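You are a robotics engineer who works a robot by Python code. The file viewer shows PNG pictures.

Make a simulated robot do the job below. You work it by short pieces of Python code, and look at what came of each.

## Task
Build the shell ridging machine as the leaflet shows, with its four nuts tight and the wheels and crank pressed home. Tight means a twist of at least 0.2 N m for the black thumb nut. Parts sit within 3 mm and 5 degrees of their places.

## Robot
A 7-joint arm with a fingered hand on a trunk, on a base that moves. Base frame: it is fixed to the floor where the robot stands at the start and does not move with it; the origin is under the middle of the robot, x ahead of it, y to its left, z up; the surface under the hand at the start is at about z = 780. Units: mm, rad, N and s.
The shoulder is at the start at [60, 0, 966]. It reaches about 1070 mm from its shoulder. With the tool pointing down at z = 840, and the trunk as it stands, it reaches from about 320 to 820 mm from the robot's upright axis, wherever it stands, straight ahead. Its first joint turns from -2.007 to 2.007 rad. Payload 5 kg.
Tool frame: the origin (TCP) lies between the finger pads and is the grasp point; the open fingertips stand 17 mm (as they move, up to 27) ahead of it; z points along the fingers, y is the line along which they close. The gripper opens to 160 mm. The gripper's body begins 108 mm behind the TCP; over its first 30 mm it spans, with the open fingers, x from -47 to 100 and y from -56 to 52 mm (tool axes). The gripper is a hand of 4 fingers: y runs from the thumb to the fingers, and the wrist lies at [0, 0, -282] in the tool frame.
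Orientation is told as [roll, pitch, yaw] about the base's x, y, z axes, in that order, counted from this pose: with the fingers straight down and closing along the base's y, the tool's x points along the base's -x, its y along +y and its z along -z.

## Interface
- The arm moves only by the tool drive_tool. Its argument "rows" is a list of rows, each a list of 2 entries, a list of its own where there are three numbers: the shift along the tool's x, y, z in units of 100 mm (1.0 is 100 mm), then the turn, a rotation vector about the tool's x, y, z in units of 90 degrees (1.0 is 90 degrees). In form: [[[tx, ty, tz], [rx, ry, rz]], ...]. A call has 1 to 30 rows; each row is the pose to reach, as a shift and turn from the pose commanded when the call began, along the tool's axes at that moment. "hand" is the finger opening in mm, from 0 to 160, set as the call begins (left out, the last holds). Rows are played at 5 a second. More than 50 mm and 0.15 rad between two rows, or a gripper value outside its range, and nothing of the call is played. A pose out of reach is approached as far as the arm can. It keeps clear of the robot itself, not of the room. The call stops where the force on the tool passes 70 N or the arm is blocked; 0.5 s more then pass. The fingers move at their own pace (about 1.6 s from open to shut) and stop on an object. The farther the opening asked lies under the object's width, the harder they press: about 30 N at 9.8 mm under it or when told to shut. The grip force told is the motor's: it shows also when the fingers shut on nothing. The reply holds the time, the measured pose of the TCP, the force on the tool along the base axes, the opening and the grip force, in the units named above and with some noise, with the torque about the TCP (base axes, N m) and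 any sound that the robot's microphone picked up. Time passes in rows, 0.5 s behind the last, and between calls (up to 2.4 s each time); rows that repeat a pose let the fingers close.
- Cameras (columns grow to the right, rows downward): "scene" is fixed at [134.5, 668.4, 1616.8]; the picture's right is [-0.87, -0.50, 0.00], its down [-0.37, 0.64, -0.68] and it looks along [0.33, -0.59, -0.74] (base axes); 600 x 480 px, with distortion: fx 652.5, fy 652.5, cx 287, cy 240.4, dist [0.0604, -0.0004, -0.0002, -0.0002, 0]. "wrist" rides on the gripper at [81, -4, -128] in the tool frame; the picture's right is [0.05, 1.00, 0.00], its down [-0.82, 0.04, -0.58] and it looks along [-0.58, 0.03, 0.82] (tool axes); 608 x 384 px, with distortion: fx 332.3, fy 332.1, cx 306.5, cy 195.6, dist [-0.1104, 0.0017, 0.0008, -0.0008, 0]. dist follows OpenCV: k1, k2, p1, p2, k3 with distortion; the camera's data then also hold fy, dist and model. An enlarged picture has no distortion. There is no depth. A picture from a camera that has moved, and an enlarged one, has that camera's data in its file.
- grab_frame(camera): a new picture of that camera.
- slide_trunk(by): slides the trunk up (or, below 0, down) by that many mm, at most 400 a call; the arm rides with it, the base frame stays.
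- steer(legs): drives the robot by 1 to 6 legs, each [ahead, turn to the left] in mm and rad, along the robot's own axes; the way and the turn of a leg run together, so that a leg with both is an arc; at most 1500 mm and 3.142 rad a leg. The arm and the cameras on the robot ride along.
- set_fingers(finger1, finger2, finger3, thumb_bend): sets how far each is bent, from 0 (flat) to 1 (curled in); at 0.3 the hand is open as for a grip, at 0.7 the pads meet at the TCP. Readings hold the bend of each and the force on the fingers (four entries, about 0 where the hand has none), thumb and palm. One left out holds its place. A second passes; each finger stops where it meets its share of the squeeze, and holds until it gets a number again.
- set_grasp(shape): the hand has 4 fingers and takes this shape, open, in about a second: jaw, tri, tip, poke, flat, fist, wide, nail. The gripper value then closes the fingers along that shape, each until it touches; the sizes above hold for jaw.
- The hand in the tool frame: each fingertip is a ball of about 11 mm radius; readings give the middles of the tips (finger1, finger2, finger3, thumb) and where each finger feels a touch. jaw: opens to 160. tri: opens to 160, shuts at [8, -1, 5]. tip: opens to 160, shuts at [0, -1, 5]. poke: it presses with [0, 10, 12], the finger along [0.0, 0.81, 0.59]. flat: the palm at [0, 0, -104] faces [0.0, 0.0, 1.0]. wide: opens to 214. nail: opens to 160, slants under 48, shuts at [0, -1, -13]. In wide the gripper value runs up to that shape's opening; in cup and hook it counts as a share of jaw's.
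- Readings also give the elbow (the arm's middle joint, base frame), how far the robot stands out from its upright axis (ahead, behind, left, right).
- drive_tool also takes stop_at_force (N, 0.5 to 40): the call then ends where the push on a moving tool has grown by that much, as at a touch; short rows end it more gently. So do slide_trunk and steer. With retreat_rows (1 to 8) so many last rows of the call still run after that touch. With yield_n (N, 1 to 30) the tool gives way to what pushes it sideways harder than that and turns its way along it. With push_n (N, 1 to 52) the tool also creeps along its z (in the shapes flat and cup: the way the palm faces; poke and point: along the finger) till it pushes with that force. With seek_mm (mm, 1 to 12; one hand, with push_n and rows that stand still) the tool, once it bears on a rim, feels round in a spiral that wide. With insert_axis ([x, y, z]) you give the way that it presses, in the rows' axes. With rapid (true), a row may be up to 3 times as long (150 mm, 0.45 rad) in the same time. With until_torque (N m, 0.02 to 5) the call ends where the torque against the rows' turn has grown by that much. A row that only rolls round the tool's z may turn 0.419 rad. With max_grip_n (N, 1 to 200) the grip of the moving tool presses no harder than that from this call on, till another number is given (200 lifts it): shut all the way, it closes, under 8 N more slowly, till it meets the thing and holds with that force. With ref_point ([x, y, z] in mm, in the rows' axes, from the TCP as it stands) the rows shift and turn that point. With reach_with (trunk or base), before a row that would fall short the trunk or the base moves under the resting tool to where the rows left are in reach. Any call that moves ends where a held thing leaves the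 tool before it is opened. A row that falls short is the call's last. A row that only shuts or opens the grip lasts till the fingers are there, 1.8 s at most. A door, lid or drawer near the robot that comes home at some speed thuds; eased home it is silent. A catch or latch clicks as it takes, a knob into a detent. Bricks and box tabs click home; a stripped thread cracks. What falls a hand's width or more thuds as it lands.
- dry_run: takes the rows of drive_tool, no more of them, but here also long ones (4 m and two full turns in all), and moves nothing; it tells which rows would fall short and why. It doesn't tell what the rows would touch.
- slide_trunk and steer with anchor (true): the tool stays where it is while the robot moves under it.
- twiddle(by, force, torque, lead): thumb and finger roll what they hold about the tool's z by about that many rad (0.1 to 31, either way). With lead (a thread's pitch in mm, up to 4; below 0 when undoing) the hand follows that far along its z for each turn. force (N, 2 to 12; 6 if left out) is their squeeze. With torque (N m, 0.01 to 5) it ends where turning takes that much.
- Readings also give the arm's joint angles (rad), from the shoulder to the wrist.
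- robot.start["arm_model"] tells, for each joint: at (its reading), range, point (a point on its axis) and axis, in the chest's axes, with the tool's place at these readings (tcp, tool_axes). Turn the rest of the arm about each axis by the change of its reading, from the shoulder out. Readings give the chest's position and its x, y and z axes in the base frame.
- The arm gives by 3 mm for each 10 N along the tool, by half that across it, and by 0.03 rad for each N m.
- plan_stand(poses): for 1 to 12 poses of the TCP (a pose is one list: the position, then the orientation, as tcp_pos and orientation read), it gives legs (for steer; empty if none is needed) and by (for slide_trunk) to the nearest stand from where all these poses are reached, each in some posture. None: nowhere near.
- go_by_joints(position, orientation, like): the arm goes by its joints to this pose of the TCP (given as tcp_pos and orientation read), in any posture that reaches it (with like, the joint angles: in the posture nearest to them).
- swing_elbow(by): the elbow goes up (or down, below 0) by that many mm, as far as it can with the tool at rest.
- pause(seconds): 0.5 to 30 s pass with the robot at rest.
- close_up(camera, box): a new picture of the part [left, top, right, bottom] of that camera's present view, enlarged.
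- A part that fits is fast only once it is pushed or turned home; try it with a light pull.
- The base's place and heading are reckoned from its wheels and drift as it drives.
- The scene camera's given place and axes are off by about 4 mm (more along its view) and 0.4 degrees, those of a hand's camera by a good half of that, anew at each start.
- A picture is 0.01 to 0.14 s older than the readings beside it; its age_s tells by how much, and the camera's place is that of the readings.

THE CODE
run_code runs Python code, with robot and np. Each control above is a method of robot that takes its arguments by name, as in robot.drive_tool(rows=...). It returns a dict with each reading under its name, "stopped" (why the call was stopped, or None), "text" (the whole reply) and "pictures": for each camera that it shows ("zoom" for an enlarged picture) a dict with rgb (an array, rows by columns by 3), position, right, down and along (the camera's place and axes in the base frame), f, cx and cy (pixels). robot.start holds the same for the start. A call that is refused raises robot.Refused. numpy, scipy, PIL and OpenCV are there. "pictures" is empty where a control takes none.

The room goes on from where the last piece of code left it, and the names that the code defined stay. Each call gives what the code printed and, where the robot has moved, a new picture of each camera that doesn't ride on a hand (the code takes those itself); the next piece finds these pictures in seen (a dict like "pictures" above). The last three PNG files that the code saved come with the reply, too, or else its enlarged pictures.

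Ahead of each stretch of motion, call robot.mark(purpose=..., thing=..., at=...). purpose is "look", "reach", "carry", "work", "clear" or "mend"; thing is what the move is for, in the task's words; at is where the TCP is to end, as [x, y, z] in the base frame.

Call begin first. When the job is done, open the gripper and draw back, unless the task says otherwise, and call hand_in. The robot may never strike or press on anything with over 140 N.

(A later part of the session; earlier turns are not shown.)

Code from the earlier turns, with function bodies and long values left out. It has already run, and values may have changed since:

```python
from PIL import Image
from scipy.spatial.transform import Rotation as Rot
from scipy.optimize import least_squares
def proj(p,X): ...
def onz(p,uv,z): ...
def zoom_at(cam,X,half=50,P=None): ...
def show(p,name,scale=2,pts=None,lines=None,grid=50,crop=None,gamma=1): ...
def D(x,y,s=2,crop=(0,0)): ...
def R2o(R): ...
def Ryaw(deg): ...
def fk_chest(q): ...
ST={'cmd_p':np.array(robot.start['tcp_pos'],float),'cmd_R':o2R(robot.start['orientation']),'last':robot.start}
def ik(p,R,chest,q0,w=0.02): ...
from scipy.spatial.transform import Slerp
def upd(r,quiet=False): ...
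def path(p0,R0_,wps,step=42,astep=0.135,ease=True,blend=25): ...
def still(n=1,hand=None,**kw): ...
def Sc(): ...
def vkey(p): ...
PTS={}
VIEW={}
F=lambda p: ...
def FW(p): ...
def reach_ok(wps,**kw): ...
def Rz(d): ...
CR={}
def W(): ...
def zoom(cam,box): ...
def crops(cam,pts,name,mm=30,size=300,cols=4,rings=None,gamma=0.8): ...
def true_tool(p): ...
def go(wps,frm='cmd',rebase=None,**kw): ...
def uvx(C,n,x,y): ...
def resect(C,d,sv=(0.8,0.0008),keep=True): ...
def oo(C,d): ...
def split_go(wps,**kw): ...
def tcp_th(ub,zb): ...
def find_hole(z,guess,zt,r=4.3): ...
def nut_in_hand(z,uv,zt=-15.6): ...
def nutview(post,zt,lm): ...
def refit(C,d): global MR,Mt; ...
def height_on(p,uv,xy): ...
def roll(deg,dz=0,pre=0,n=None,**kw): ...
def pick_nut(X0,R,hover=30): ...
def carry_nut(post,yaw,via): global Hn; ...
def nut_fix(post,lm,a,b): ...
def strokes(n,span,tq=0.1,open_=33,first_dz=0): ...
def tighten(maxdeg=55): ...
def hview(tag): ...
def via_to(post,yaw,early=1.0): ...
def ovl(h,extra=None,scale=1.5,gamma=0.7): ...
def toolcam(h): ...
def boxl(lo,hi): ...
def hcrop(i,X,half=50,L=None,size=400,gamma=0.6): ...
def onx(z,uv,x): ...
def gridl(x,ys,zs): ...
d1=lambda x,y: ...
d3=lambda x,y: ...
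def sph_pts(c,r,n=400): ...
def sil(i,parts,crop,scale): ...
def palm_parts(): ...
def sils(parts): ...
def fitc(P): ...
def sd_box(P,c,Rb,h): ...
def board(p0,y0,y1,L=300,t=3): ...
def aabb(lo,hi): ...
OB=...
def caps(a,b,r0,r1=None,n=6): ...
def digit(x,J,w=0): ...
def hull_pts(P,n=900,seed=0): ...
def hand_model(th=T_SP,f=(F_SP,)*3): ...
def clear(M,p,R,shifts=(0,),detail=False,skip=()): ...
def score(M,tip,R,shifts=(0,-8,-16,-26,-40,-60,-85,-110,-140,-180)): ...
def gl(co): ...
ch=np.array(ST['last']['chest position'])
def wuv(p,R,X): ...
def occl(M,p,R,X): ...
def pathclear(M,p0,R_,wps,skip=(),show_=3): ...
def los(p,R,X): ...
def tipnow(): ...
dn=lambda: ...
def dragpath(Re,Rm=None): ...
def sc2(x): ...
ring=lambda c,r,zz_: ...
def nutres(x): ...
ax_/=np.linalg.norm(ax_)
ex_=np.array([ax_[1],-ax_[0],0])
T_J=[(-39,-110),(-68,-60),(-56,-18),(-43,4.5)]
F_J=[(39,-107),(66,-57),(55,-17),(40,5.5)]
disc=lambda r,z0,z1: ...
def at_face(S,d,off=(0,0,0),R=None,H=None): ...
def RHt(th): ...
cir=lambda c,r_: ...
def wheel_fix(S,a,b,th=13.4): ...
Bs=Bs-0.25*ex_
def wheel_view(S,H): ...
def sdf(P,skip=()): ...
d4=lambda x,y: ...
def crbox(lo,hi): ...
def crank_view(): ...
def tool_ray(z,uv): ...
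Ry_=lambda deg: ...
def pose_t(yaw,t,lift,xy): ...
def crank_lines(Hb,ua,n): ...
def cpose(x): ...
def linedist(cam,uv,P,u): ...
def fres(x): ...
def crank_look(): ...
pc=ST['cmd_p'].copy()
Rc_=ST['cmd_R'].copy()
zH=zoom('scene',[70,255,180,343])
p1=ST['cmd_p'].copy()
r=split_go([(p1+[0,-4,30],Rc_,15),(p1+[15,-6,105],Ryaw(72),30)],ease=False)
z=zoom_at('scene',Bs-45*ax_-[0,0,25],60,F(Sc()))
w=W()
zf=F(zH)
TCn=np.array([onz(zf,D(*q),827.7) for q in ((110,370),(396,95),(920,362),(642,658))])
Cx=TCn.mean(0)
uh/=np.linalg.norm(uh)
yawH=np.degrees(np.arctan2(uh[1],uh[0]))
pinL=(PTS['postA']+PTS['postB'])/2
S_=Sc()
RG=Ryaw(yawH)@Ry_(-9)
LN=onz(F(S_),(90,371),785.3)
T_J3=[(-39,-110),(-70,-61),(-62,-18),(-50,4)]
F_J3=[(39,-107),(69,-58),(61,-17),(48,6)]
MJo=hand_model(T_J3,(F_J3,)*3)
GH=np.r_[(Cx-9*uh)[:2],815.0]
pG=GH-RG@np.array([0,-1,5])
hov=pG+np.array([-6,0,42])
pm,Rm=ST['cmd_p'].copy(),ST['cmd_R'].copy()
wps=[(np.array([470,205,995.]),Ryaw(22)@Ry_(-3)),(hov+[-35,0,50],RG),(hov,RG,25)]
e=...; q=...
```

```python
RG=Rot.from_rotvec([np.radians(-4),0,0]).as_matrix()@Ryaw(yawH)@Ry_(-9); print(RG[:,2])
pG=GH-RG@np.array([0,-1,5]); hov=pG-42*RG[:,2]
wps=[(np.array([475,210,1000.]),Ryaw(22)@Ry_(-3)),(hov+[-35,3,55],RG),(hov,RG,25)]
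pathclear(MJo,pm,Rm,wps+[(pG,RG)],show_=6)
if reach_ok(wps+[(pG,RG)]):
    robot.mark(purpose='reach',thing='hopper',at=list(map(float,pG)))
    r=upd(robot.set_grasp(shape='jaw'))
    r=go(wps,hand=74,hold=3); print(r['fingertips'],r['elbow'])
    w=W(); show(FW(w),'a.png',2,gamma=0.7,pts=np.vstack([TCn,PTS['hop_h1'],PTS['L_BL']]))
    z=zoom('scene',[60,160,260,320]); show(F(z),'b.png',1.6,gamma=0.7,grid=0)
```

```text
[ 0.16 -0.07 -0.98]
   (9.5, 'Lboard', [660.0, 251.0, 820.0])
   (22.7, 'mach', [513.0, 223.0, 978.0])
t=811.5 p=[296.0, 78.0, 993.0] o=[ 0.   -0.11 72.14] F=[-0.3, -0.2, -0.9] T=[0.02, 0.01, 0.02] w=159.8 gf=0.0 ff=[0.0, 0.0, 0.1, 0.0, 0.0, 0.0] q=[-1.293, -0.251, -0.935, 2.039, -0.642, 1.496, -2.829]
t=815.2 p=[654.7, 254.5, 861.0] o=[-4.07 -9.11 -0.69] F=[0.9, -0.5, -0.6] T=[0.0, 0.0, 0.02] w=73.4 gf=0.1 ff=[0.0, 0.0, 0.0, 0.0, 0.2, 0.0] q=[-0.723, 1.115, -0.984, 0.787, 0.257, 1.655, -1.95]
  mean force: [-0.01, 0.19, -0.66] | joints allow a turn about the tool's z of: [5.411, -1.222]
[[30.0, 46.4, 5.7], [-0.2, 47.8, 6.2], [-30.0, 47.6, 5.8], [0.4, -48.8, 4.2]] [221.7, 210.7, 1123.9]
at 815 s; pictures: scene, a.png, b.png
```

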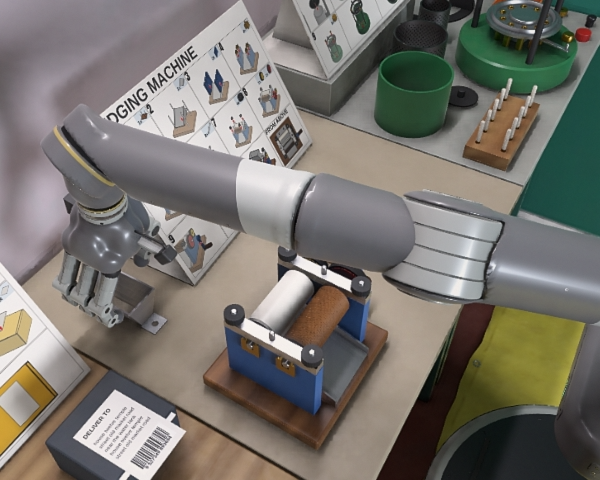

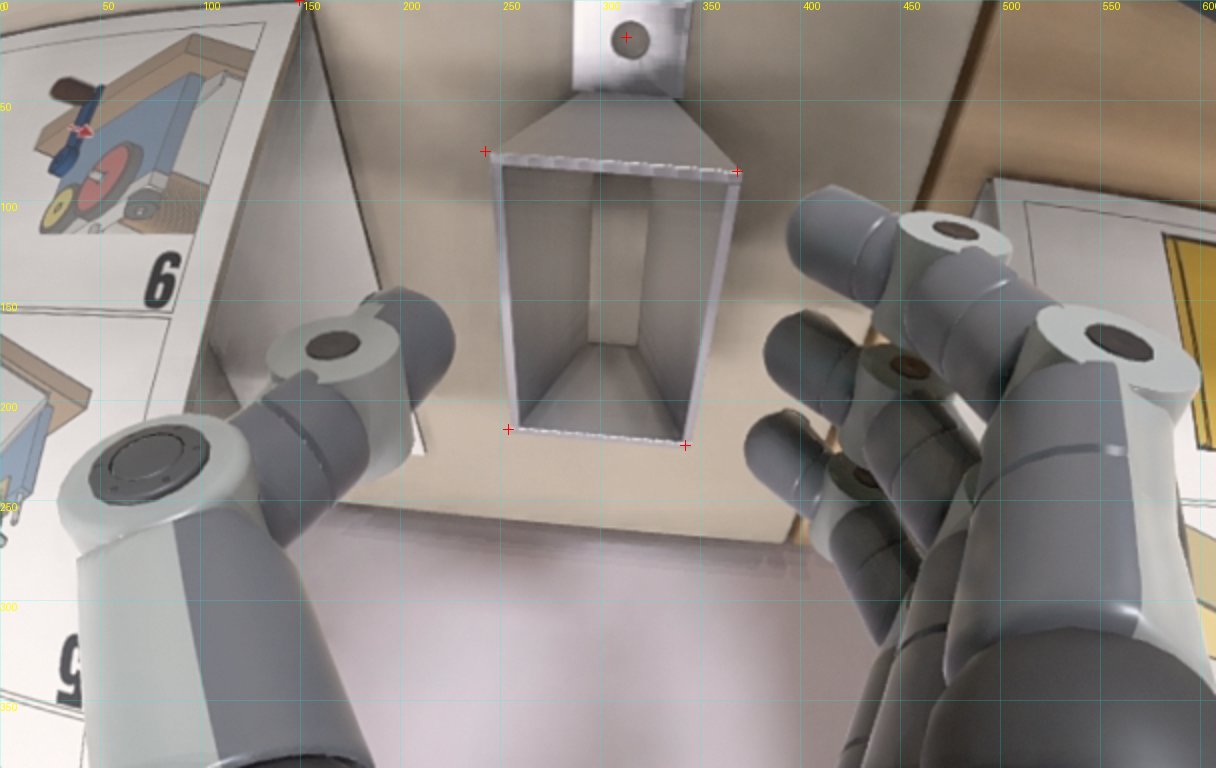

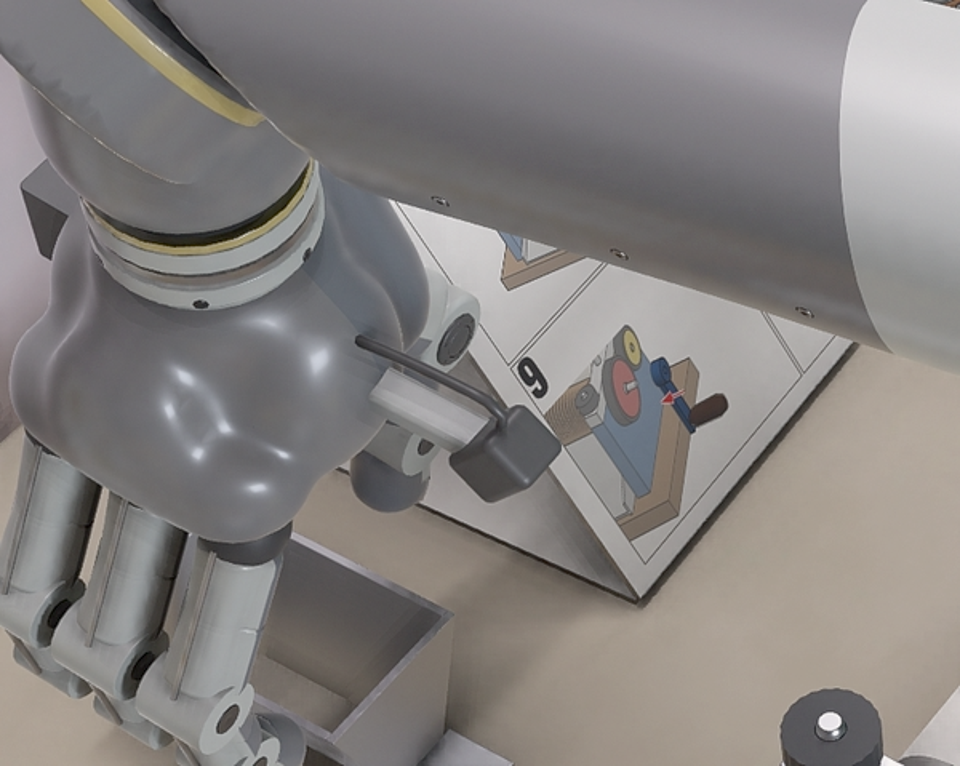

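```python
tp,tR=true_tool(w); ST['cmd_p'],ST['cmd_R']=tp.copy(),tR.copy()
pG2=pG+[0.6,1.0,0]
r=go([(pG2,RG,10)],ease=False,stop_at_force=3)
if not r['stopped']:
    r=still(6,hand=0,max_grip_n=8); print(r['fingertips'])
    if r['gripper_force']<6: r=still(3,hand=0,max_grip_n=8); print(r['fingertips'])
w=W(); tp,tR=true_tool(w); show(FW(w),'a.png',2,gamma=0.7,pts=np.vstack([TCn,PTS['hop_h1']]))
z=zoom('scene',[70,255,180,343]); show(F(z),'b.png',1.6,gamma=0.6,grid=0,pts=[PTS['hop_h1'],PTS['hop_t1'],PTS['hop_t2']])
```

```text
t=817.4 p=[659.2, 252.7, 818.6] o=[-4.13 -9.17 -1.09] F=[-0.3, -0.2, -0.5] T=[0.02, -0.04, -0.02] w=73.4 gf=0.0 ff=[0.0, 0.0, 0.0, 0.0, 0.0, 0.0] q=[-0.726, 1.162, -0.986, 0.824, 0.326, 1.569, -1.929]
  joints allow a turn about the tool's z of: [5.236, -1.222]
t=819.5 p=[659.2, 253.0, 818.5] o=[-4.13 -9.17 -1.09] F=[0.2, -0.3, 0.7] T=[-0.01, -0.01, -0.01] w=46.9 gf=7.5 ff=[2.2, 2.3, 3.0, 0.1, 6.5, 0.0] q=[-0.728, 1.162, -0.984, 0.824, 0.328, 1.567, -1.929]
  mean force: [-0.05, -0.03, 0.05] | touch: [[30.1, 24.1, 4.1], [0.4, 25.3, 3.8], [-30.4, 26.5, 3.3], [-0.7, -27.8, -4.9]] | joints allow a turn about the tool's z of: [5.236, -1.222]
[[29.9, 31.5, 6.0], [0.1, 33.6, 5.6], [-30.2, 35.0, 5.9], [0.5, -35.5, 3.9]]
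at 820 s; pictures: scene, a.png, b.png
```

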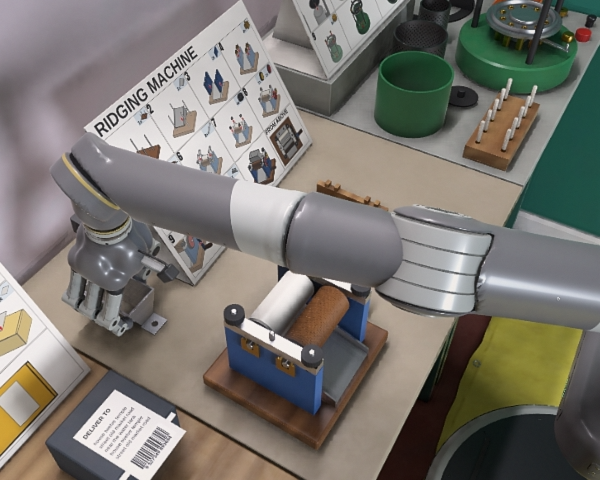

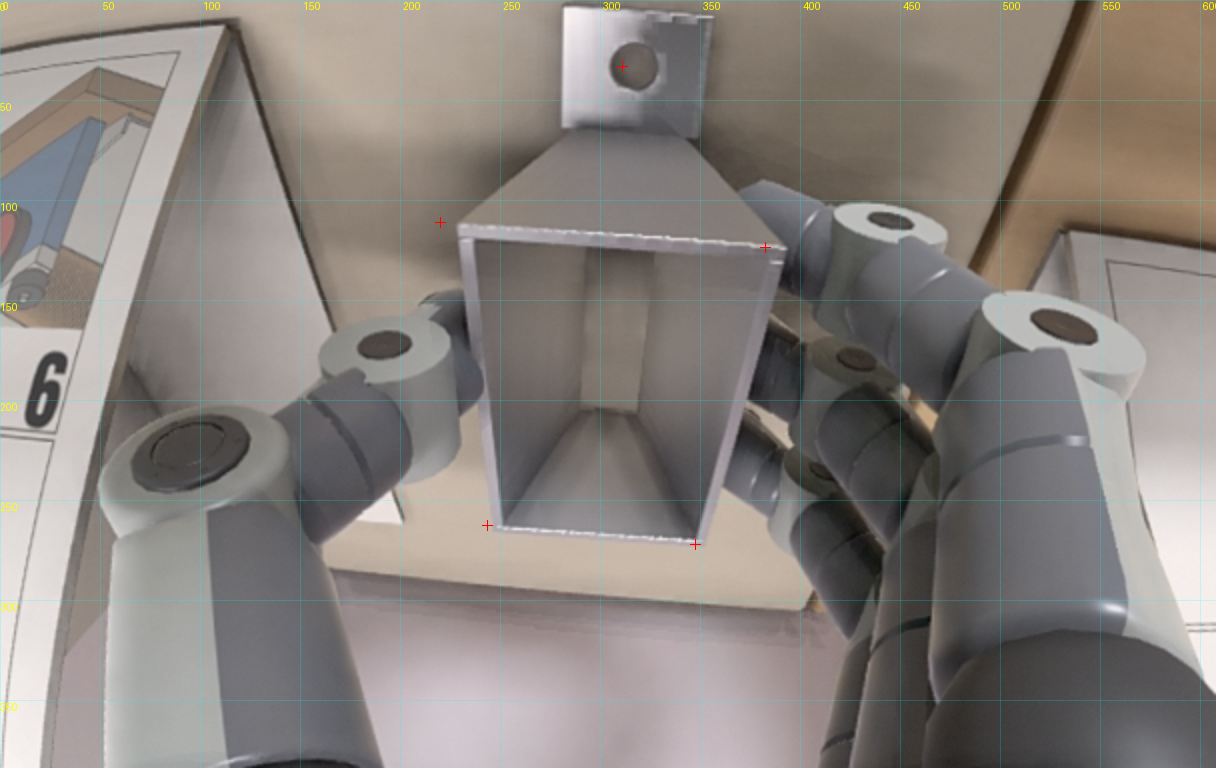

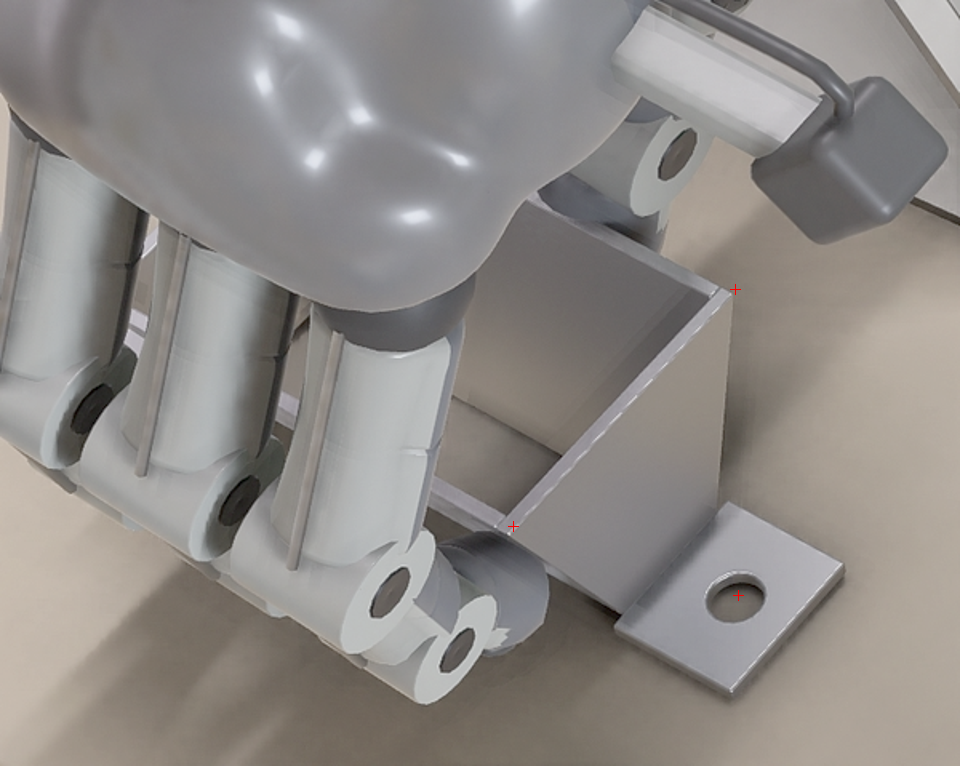

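```python
HM={'tNR':(-48.5,-29.8,46.6),'tNL':(-48.5,29.8,46.6),'tFR':(48.5,-29.8,46.6),'tFL':(48.5,29.8,46.6),'hN':(-64.4,0,2.2),'eR':(-76.3,-15.6,2.2),'eL':(-76.3,15.6,2.2)}
HM={k:np.array(v,float) for k,v in HM.items()}
def hop_fit(z,uvs,x0):
    zf=FW(z); tp,tR=true_tool(z)
    def f(x):
        Rk=Rot.from_rotvec(x[3:]).as_matrix(); return np.concatenate([proj(zf,tp+tR@(x[:3]+Rk@HM[k]))[0]-np.array(uv) for k,uv in uvs.items()])
    s=least_squares(f,x0); print('res px',np.round(s.fun,1)); return s.x
R_w=Rz(yawH); t_w=np.r_[Cx[:2],781.1]; x0=np.r_[tR.T@(t_w-tp),Rot.from_matrix(tR.T@R_w).as_rotvec()]
xh=hop_fit(w,{'tNR':D(458,224),'tNL':D(787,247),'tFR':D(495,529),'tFL':D(704,545),'hN':D(634,66),'eR':D(563,6),'eL':D(713,16)},x0)
Rih=Rot.from_rotvec(xh[3:]).as_matrix(); tih=xh[:3]; print(tp+tR@tih,np.degrees(Rot.from_matrix(tR@Rih).as_euler('xyz')))
PTS['pinL']=pinL; PTS['pinR']=PTS['pinR']+[0.25,0,0]
up_=(pinL-PTS['pinR']); print(np.linalg.norm(up_)); up_/=np.linalg.norm(up_); Rhop=np.c_[up_,np.cross([0,0,1],up_),[0,0,1]]; Chop=(pinL+PTS['pinR'])/2
def hop_tcp(zb,off=(0,0,0)):
    R=Rhop@Rih.T; return np.r_[Chop[:2],zb]+np.asarray(off,float)-R@tih,R
pA,RA=hop_tcp(941); print(pA,np.degrees(R2o(RA)))
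MH=hand_model(T_J,(F_J,)*3); MH['hop']=np.array([[*(tih+Rih@np.array([u_,v_,w_])),1] for u_,v_,w_ in [(a,b,0) for a in (-76,0,76) for b in (-16,16)]+[(a,b,46.6) for a in (-48,0,48) for b in (-30,30)]])
pm,Rm=ST['cmd_p'].copy(),ST['cmd_R'].copy(); SLr=Slerp([0,1],Rot.from_matrix([Rm,RA]))
wps=[(pm+[-3,2,22],Rm,11),(pm+[-30,4,110],Rm,30),(np.array([560,245,1005.]),SLr(0.2).as_matrix()),(pA+[45,10,32],SLr(0.85).as_matrix()),(pA+[0,0,14],RA,20),(pA,RA,8)]
pathclear(MH,wps[0][0],Rm,wps[1:4],show_=5); print(reach_ok(wps+[hop_tcp(920)]))
```

```text
res px [ 0.4 -0.1 -0.7  0.3 -0.2  0.5  0.4 -0.3 -0.   0.5  0.  -0.7  0.1 -0. ]
[669.98 251.43 781.75] [-1.91 -0.2  -2.25]
128.2071477240726
[380.65 193.19 977.9 ] [-2.17 -9.01 87.96]
   (28.4, 'Lboard', [649.0, 255.0, 870.0])
   (30.0, 'mach', [520.0, 233.0, 1006.0])
True
at 820 s; pictures: scene
```

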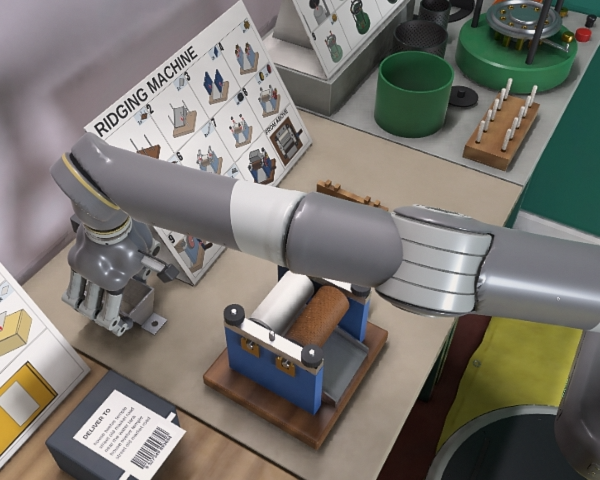

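```python
robot.mark(purpose='carry',thing='hopper',at=list(map(float,hop_tcp(921)[0])))
r=go(wps,hold=3,astep=0.12,max_grip_n=10); print(r['fingertips'],r['elbow'])
w=W(); tp,tR=true_tool(w); P=lambda k:tp+tR@(tih+Rih@HM[k]); HM['hF']=np.array([64.4,0,2.2])
show(FW(w),'a.png',2,gamma=0.7,pts=[PTS['pinR'],PTS['postC'],PTS['postD']]+[P(k) for k in HM])
z=zoom_at('scene',pinL+[0,-20,15],50,F(Sc())); show(F(z),'b.png',2,gamma=0.7,grid=0,pts=[pinL,P('hF')])
```

```text
t=825.8 p=[379.5, 195.1, 977.0] o=[-2.12 -9.11 87.78] F=[0.3, -0.1, -0.9] T=[-0.01, 0.03, 0.0] w=46.3 gf=9.4 ff=[2.5, 3.1, 3.2, 0.0, 7.8, 0.0] q=[0.719, 0.243, 1.197, 1.829, -0.483, 1.316, -2.967]
  mean force: [0.15, -0.02, -1.41] | touch: [[29.8, 22.5, 2.8], [0.4, 24.6, 4.0], [-30.8, 25.3, 4.0], [-0.6, -27.6, -4.2]] | joints allow a turn about the tool's z of: [6.109, -0.349]
[[29.9, 31.5, 6.0], [0.2, 32.6, 6.0], [-30.2, 33.0, 6.2], [0.5, -35.5, 3.9]] [34.8, -40.0, 1348.4]
at 826 s; pictures: scene, a.png, b.png
```

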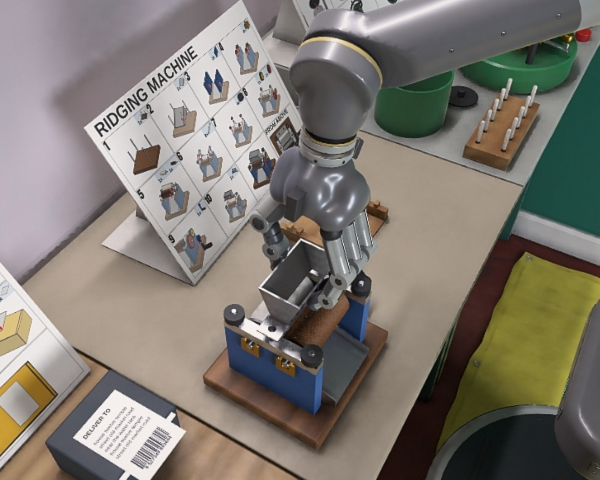

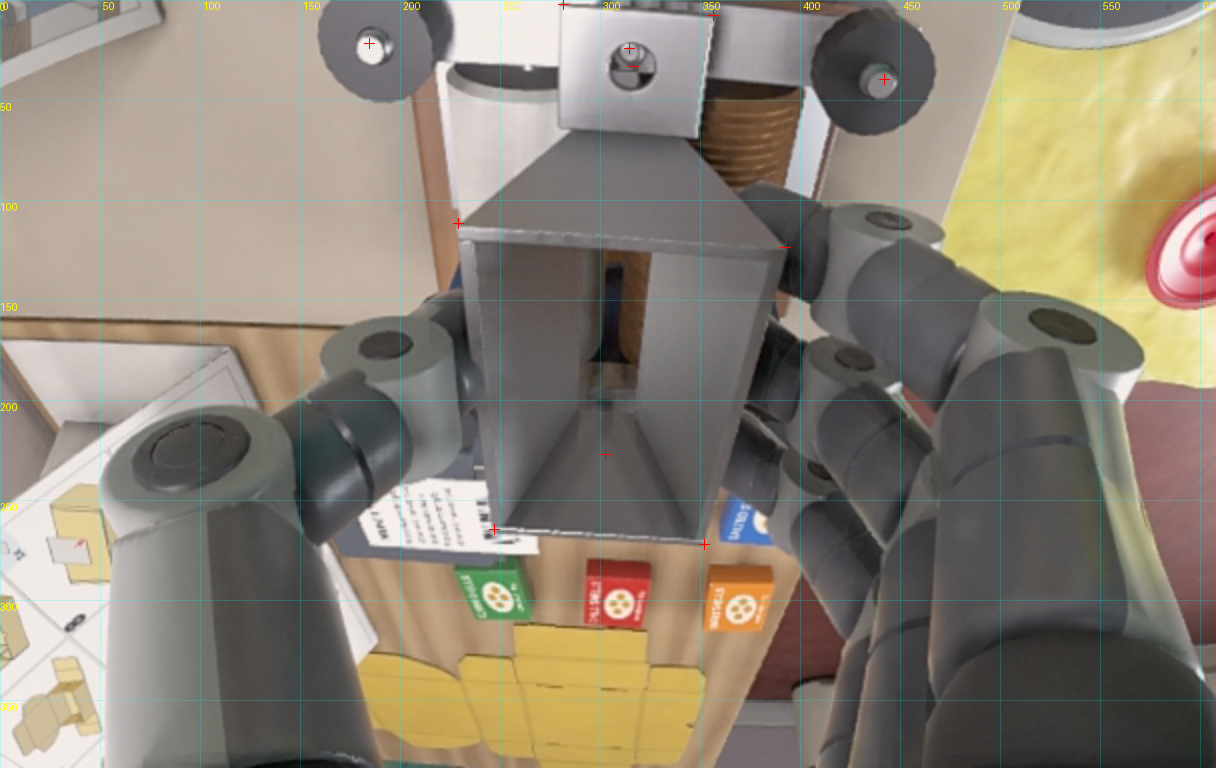

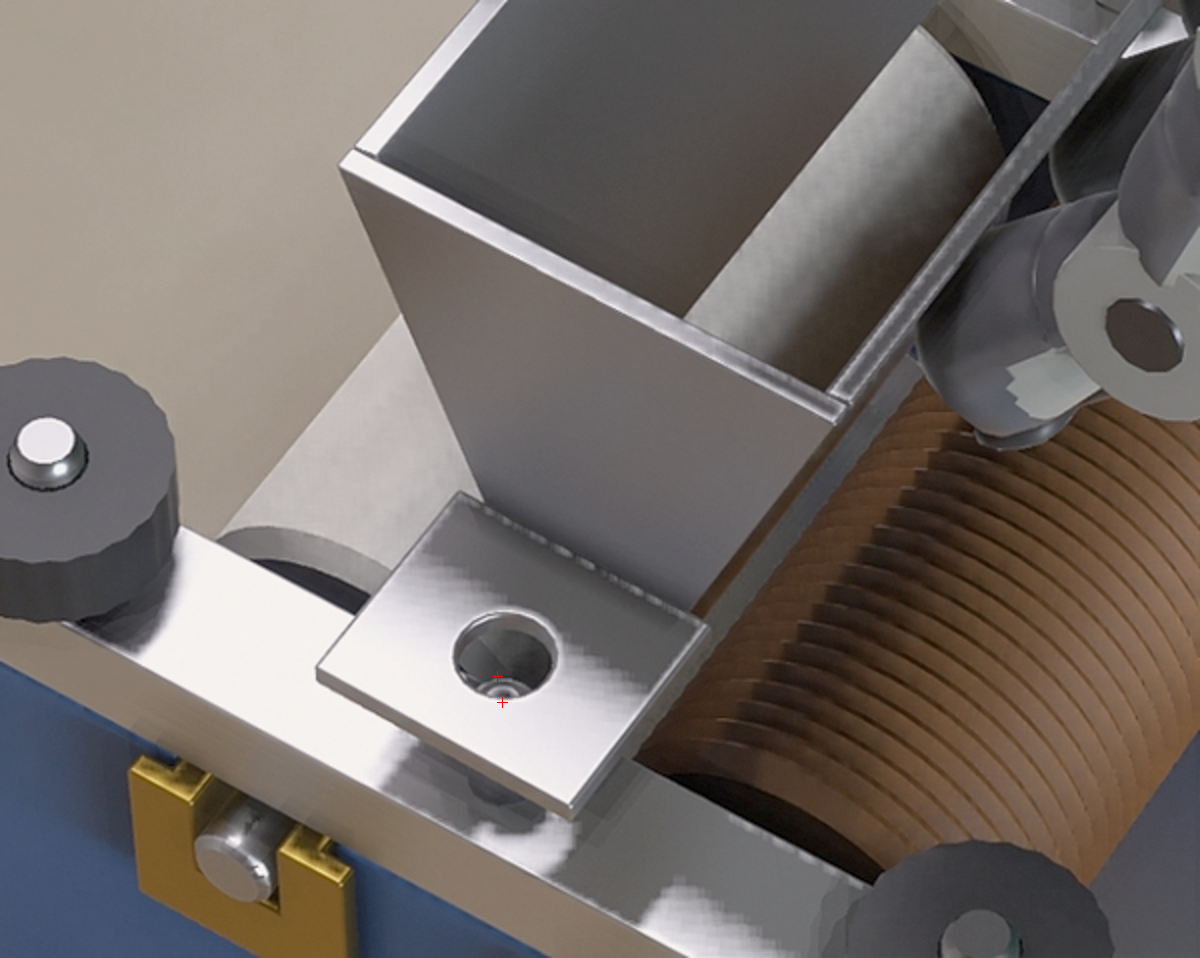

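```python
zS=z
crops('wrist',{'postC':PTS['postC'],'postD':PTS['postD'],'pinR':PTS['pinR'],'hN':P('hN'),'tNR':P('tNR'),'tNL':P('tNL'),'tFR':P('tFR'),'tFL':P('tFL')},'c.png',mm=20,gamma=0.6); CRw=dict(CR)
```

```text
at 826 s; pictures: c.png
```

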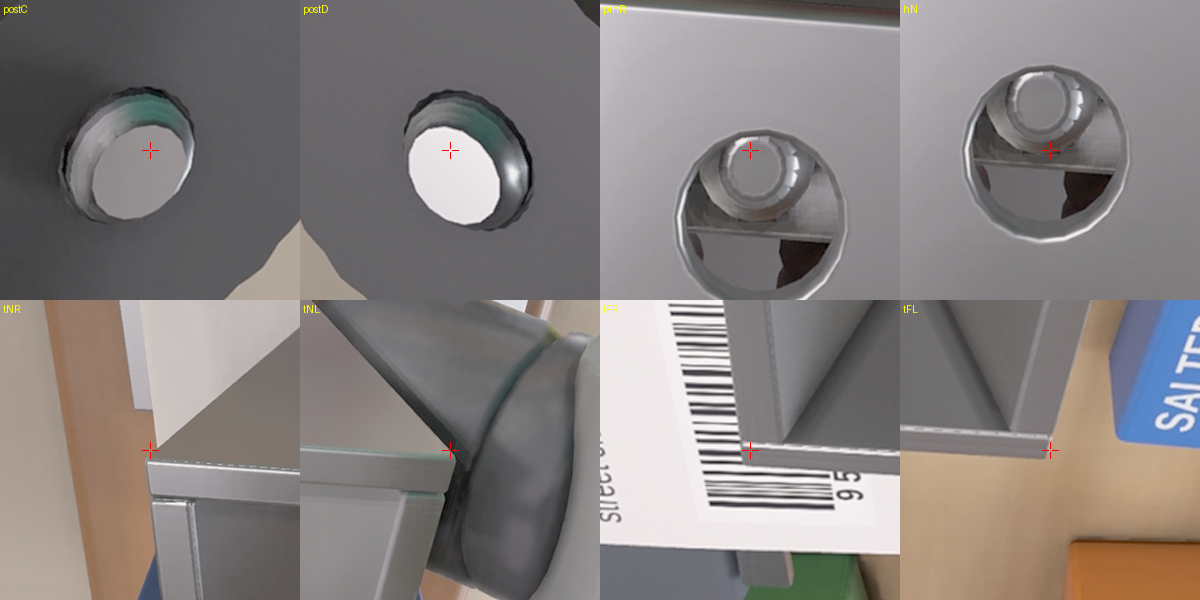

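```python
resect(CRw,{'postC':(138,172),'postD':(454,176),'pinR':(756,168)},keep=False)
HM['eFR']=np.array([76.3,-15.6,2.2]); HM['eFL']=np.array([76.3,15.6,2.2])
obs=[(FW(CRw[k][0]),k,uvx(CRw,k,*q)) for k,q in {'hN':(1046,154),'tNR':(147,461),'tNL':(457,459),'tFR':(744,464),'tFL':(1048,458)}.items()]
obs+=[(F(zS),k,np.array(D(*q))) for k,q in {'hF':(506,655),'tFR':(339,165),'tFL':(836,424),'eFR':(316,669),'eFL':(568,808)}.items()]
def f(x):
    Rk=Rot.from_rotvec(x[3:6]).as_matrix()@Rhop; out=[]
    for cam,k,uv in obs:
        X=x[:3]+Rk@HM[k]; out+=list((proj(cam,X)[0]-uv)*np.linalg.norm(X-cam['position'])/cam['f'])
    return np.array(out)
s=least_squares(f,np.r_[Chop[:2],941,0,0,0]); Rk=Rot.from_rotvec(s.x[3:]).as_matrix()@Rhop
print(s.x[:3]-Chop,np.degrees(s.x[3:]),np.round(s.fun,2))
print('holes-pins',s.x[:3]+Rk@HM['hN']-PTS['pinR'],s.x[:3]+Rk@HM['hF']-pinL)
tp,tR=true_tool(CRw['hN'][0]); tih=tR.T@(s.x[:3]-tp); Rih=tR.T@Rk
if np.abs(s.fun).max()<0.8:
    ST['cmd_p'],ST['cmd_R']=tp.copy(),tR.copy()
    r=go([(*hop_tcp(937),3),(*hop_tcp(919),4)],ease=False,hold=1,stop_at_force=2.5)
    w=W(); VIEW[vkey(w)]=VIEW[vkey(CRw['hN'][0])]; tp,tR=true_tool(w); print('bottom centre',tp+tR@tih-np.r_[Chop[:2],0])
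    show(zoom('wrist',[240,0,400,100]),'a.png',1.8,gamma=0.7,grid=0)
    z=zoom_at('scene',pinL+[0,-20,5],50,F(Sc())); show(F(z),'b.png',1.8,gamma=0.7,grid=0,pts=[pinL,PTS['postA']])
```

```text
view [ 0.01 -0.81 -1.2 ] [-0.01 -0.   -0.01] res [ 0.3  -0.06  0.2  -0.28 -0.53  0.31]
[-0.83  0.06  7.36] [-0.36 -0.36 -0.22] [ 0.12 -0.2  -0.04  0.1  -0.09  0.11  0.23 -0.1   0.2  -0.03 -0.19  0.14 -0.07  0.01  0.06 -0.25 -0.18  0.04 -0.05 -0.1 ]
holes-pins [-1.11 -0.21  9.94] [-0.58  0.35  9.19]
t=828.0 p=[381.6, 194.7, 956.9] o=[-1.78 -9.51 87.83] F=[-1.3, 0.1, -0.7] T=[0.0, 0.03, 0.07] w=44.9 gf=9.8 ff=[1.6, 3.3, 3.8, 0.0, 7.6, 0.0] q=[0.695, 0.278, 1.178, 1.859, -0.492, 1.258, -2.93]
  STOPPED: stopped in row 8: the force on the tool changed by as much as was asked; the commanded pose now lies on the row's line, as far along as the tool got
  touch: [[30.1, 22.8, 2.7], [0.4, 24.3, 4.0], [-30.5, 25.0, 2.5], [-0.9, -27.7, -2.7]] | joints allow a turn about the tool's z of: [6.109, -0.349] | stopped in row 8: the force on the tool changed by as much as was asked; the commanded pose now lies on the row's line, as far along as the tool got
bottom centre [  0.55   0.25 921.66]
at 828 s; pictures: scene, a.png, b.png
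```

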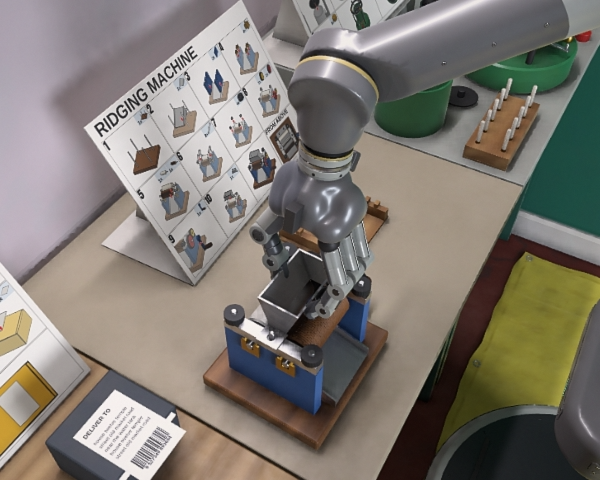

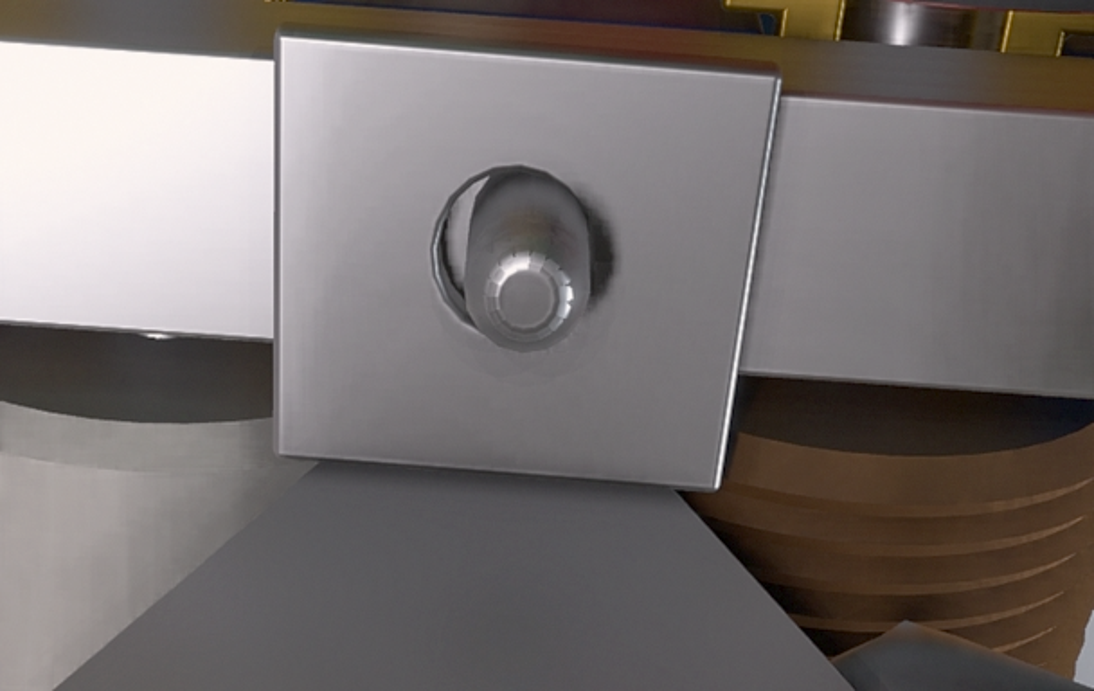

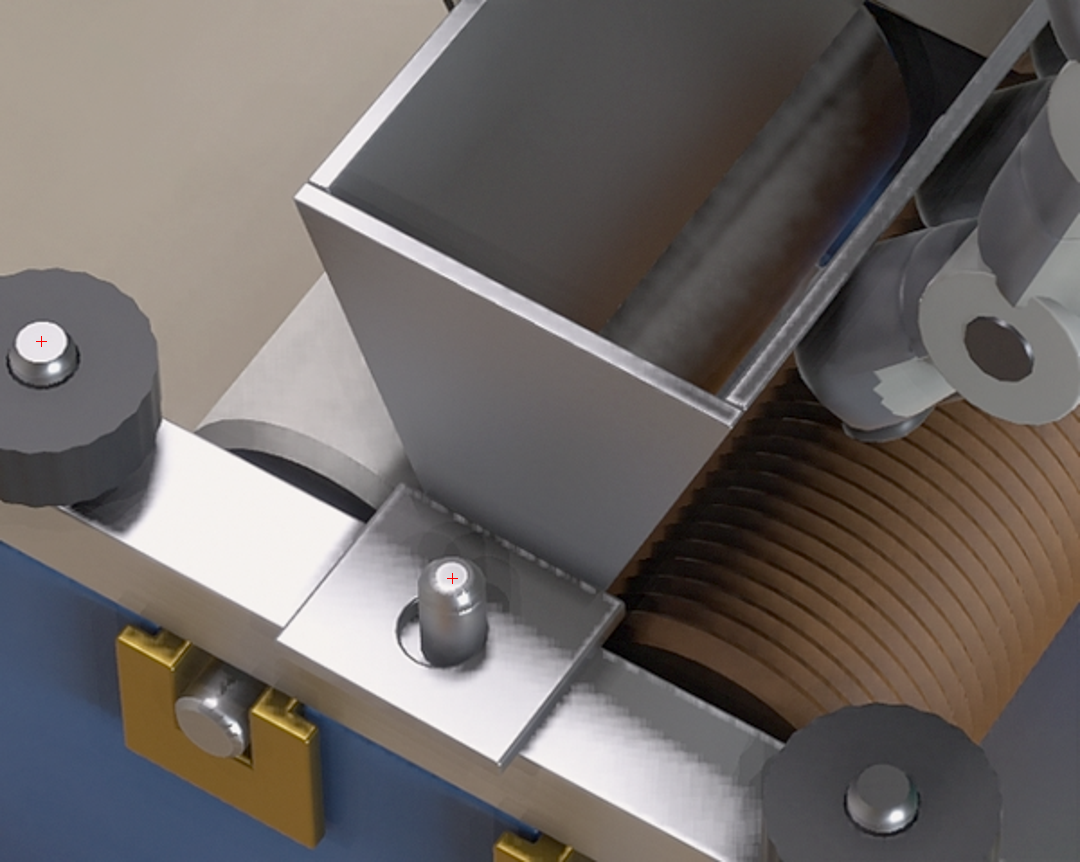

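```python
pc,Rc_=ST['cmd_p'].copy(),ST['cmd_R'].copy()
r=go([(pc-1.1*ex_+[0,0,-1.0],Rc_,2)],ease=False,hold=1)
pc=ST['cmd_p'].copy(); END=np.array([375,60,1060.])
robot.mark(purpose='clear',thing='hopper',at=list(map(float,END)))
r=still(3,hand=80); print(r['fingertips'])
wps=[(pc+[0,0,20],Rc_,10),(pc+[0,-6,60],Rc_,25),(END,Ryaw(70))]
r=split_go(wps,hand=110,hold=2)
w=W(); show(FW(w),'a.png',2,gamma=0.6,grid=0)
z=zoom('scene',[195,230,405,400]); show(F(z),'b.png',2,gamma=0.7,grid=0,pts=[pinL,PTS['pinR'],PTS['postA'],PTS['postB'],PTS['postC'],PTS['postD']])
```

```text
t=828.5 p=[380.8, 194.9, 955.9] o=[-1.89 -9.51 87.72] F=[-0.6, 0.0, -1.2] T=[0.0, 0.03, 0.03] w=44.9 gf=9.8 ff=[1.8, 3.2, 3.4, 0.0, 7.6, 0.1] q=[0.698, 0.274, 1.182, 1.862, -0.487, 1.255, -2.932]
  touch: [[29.7, 22.5, 2.7], [-0.2, 24.3, 3.4], [-30.6, 25.1, 3.2], [-1.0, -28.0, -2.7]] | joints allow a turn about the tool's z of: [6.109, -0.349]
t=830.4 p=[380.8, 195.0, 955.9] o=[-1.89 -9.51 87.72] F=[0.0, -0.4, -0.2] T=[0.0, -0.02, -0.02] w=78.5 gf=0.0 ff=[0.1, 0.1, 0.0, 0.0, 0.0, 0.0] q=[0.698, 0.274, 1.182, 1.862, -0.487, 1.255, -2.932]
  mean force: [-0.38, -0.12, -0.35] | joints allow a turn about the tool's z of: [6.109, -0.349]
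[[29.5, 50.1, 6.5], [-0.1, 50.2, 6.0], [-29.4, 49.9, 5.9], [-0.9, -52.0, 3.9]]
t=832.6 p=[374.2, 59.2, 1059.0] o=[-0.11 -0.11 70.02] F=[-0.2, 0.1, -1.0] T=[0.02, -0.01, -0.04] w=105.8 gf=0.1 ff=[0.1, 0.0, 0.1, 0.1, 0.0, 0.0] q=[1.182, 0.171, 1.457, 1.696, -0.695, 1.71, -3.018]
  mean force: [-0.31, -0.49, 0.08] | joints allow a turn about the tool's z of: [6.109, -0.175]
at 833 s; pictures: scene, a.png, b.png
```

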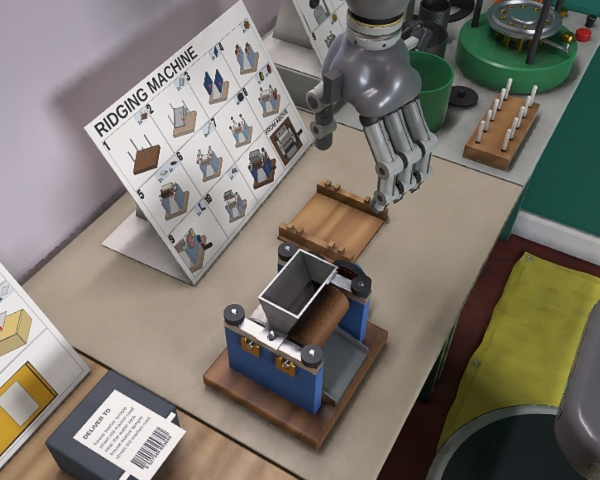

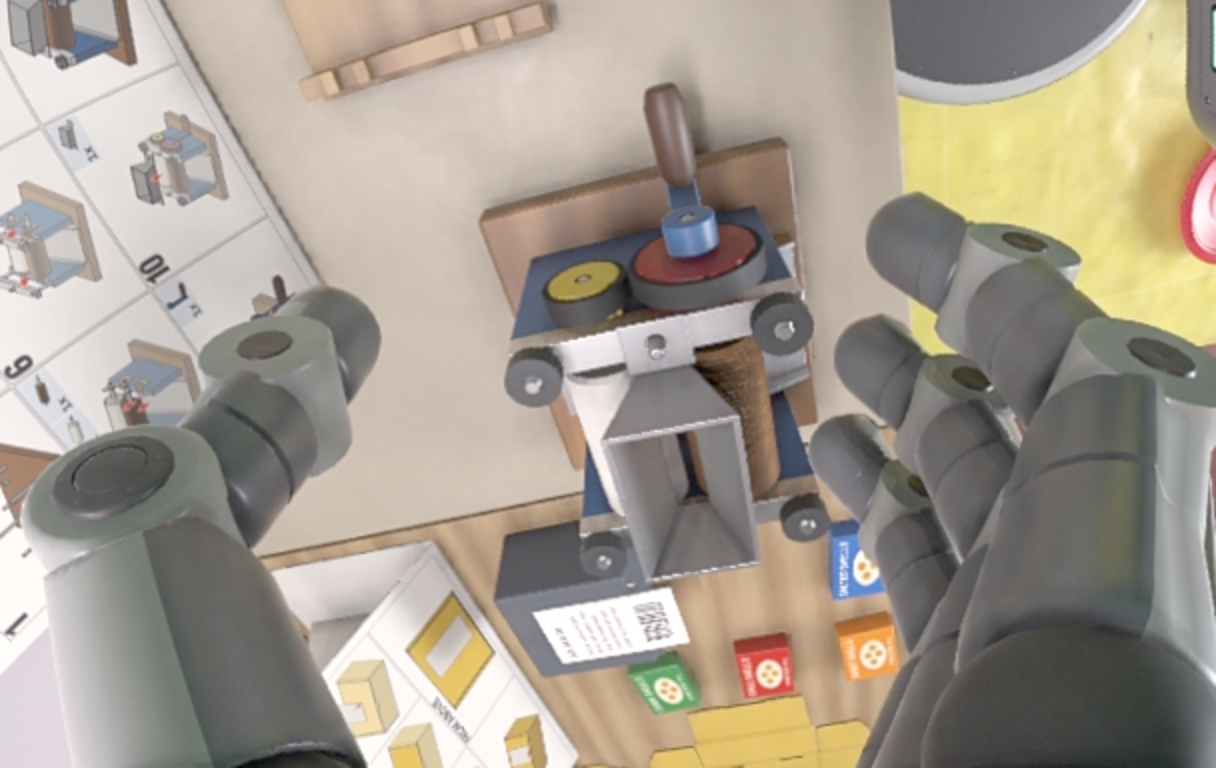

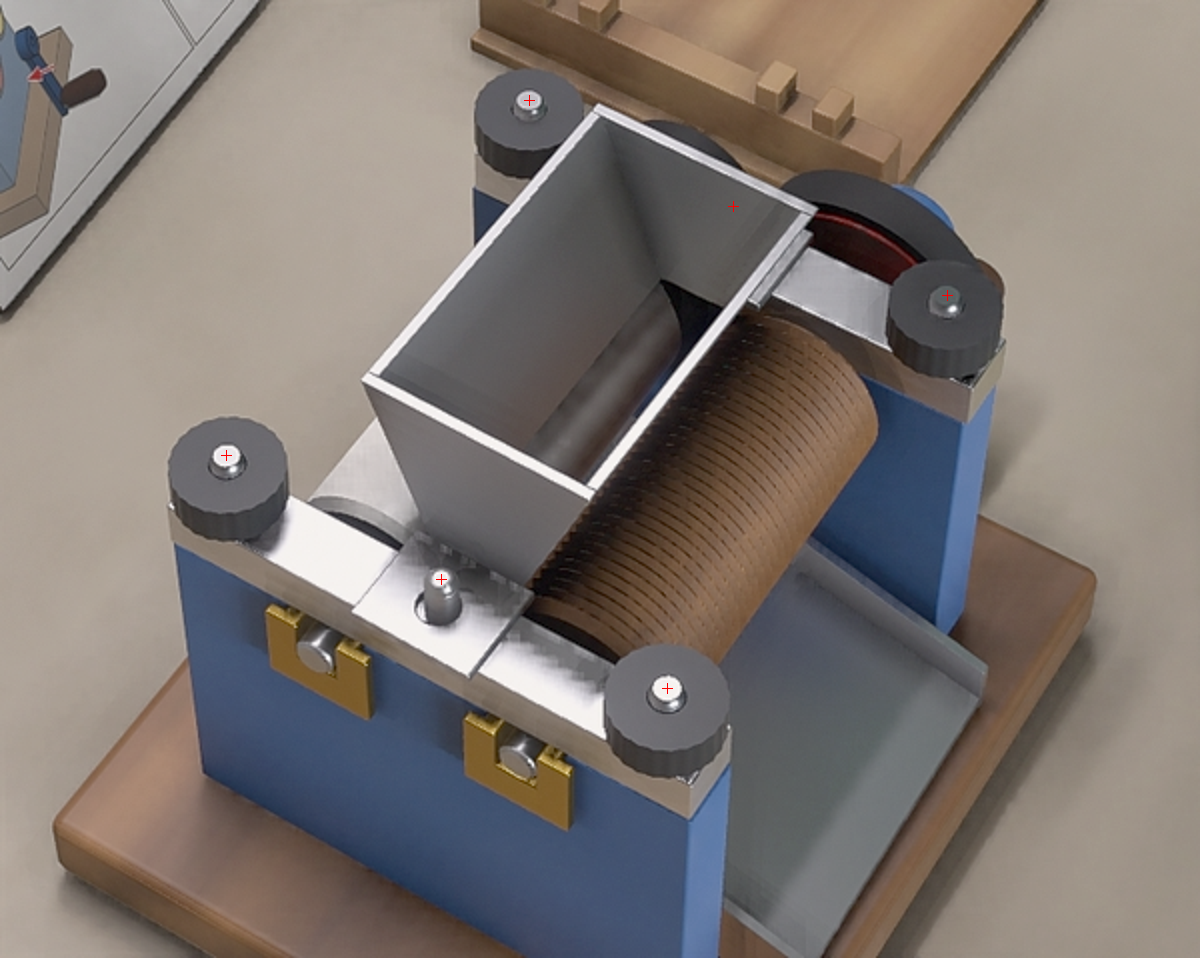

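```python
zf=F(z)
obs=[(zf,k,np.array(D(*q))) for k,q in {'tNR':(597,104),'tNL':(818,209),'tFR':(362,380),'tFL':(590,498),'eFR':(352,608),'eFL':(469,672)}.items()]
s=least_squares(f,np.r_[Chop[:2],920.7,0,0,0]); print('free fit',s.x[:3]-np.r_[Chop[:2],920.7],np.degrees(s.x[3:]),np.round(s.fun,2))
g_=lambda x:f(np.r_[x[:2],920.7,0,0,x[2]]); s2=least_squares(g_,np.r_[Chop[:2],0]); print('flat on the bars',s2.x[:2]-Chop[:2],np.degrees(s2.x[2]),np.round(s2.fun,2))
A0=np.asarray(robot.start['pictures']['scene']['rgb']); A1=np.asarray(Sc()['rgb'])
Image.fromarray(np.hstack([A0,A1]).astype(np.uint8)).save('a.png')
show(zoom('wrist',[245,85,415,210]),'b.png',2,gamma=0.7,grid=0)
crops('scene',{k:PTS[k]-[0,0,8] for k in ('postA','postB','postC','postD')},'d.png',mm=40,gamma=0.7)
```

```text
free fit [ 2.22 -3.96 -3.92] [-0.55  0.06 -0.79] [ 0.25 -0.05 -0.4  -0.15  0.31 -0.29 -0.02  0.03  0.14  0.22 -0.28  0.23]
flat on the bars [ 0.78 -0.96] -0.6034306550068181 [ 0.19 -0.19 -0.1  -0.26  0.17 -0.52  0.28 -0.14 -0.18  0.48 -0.36  0.53]
at 833 s; pictures: a.png, b.png, d.png
```

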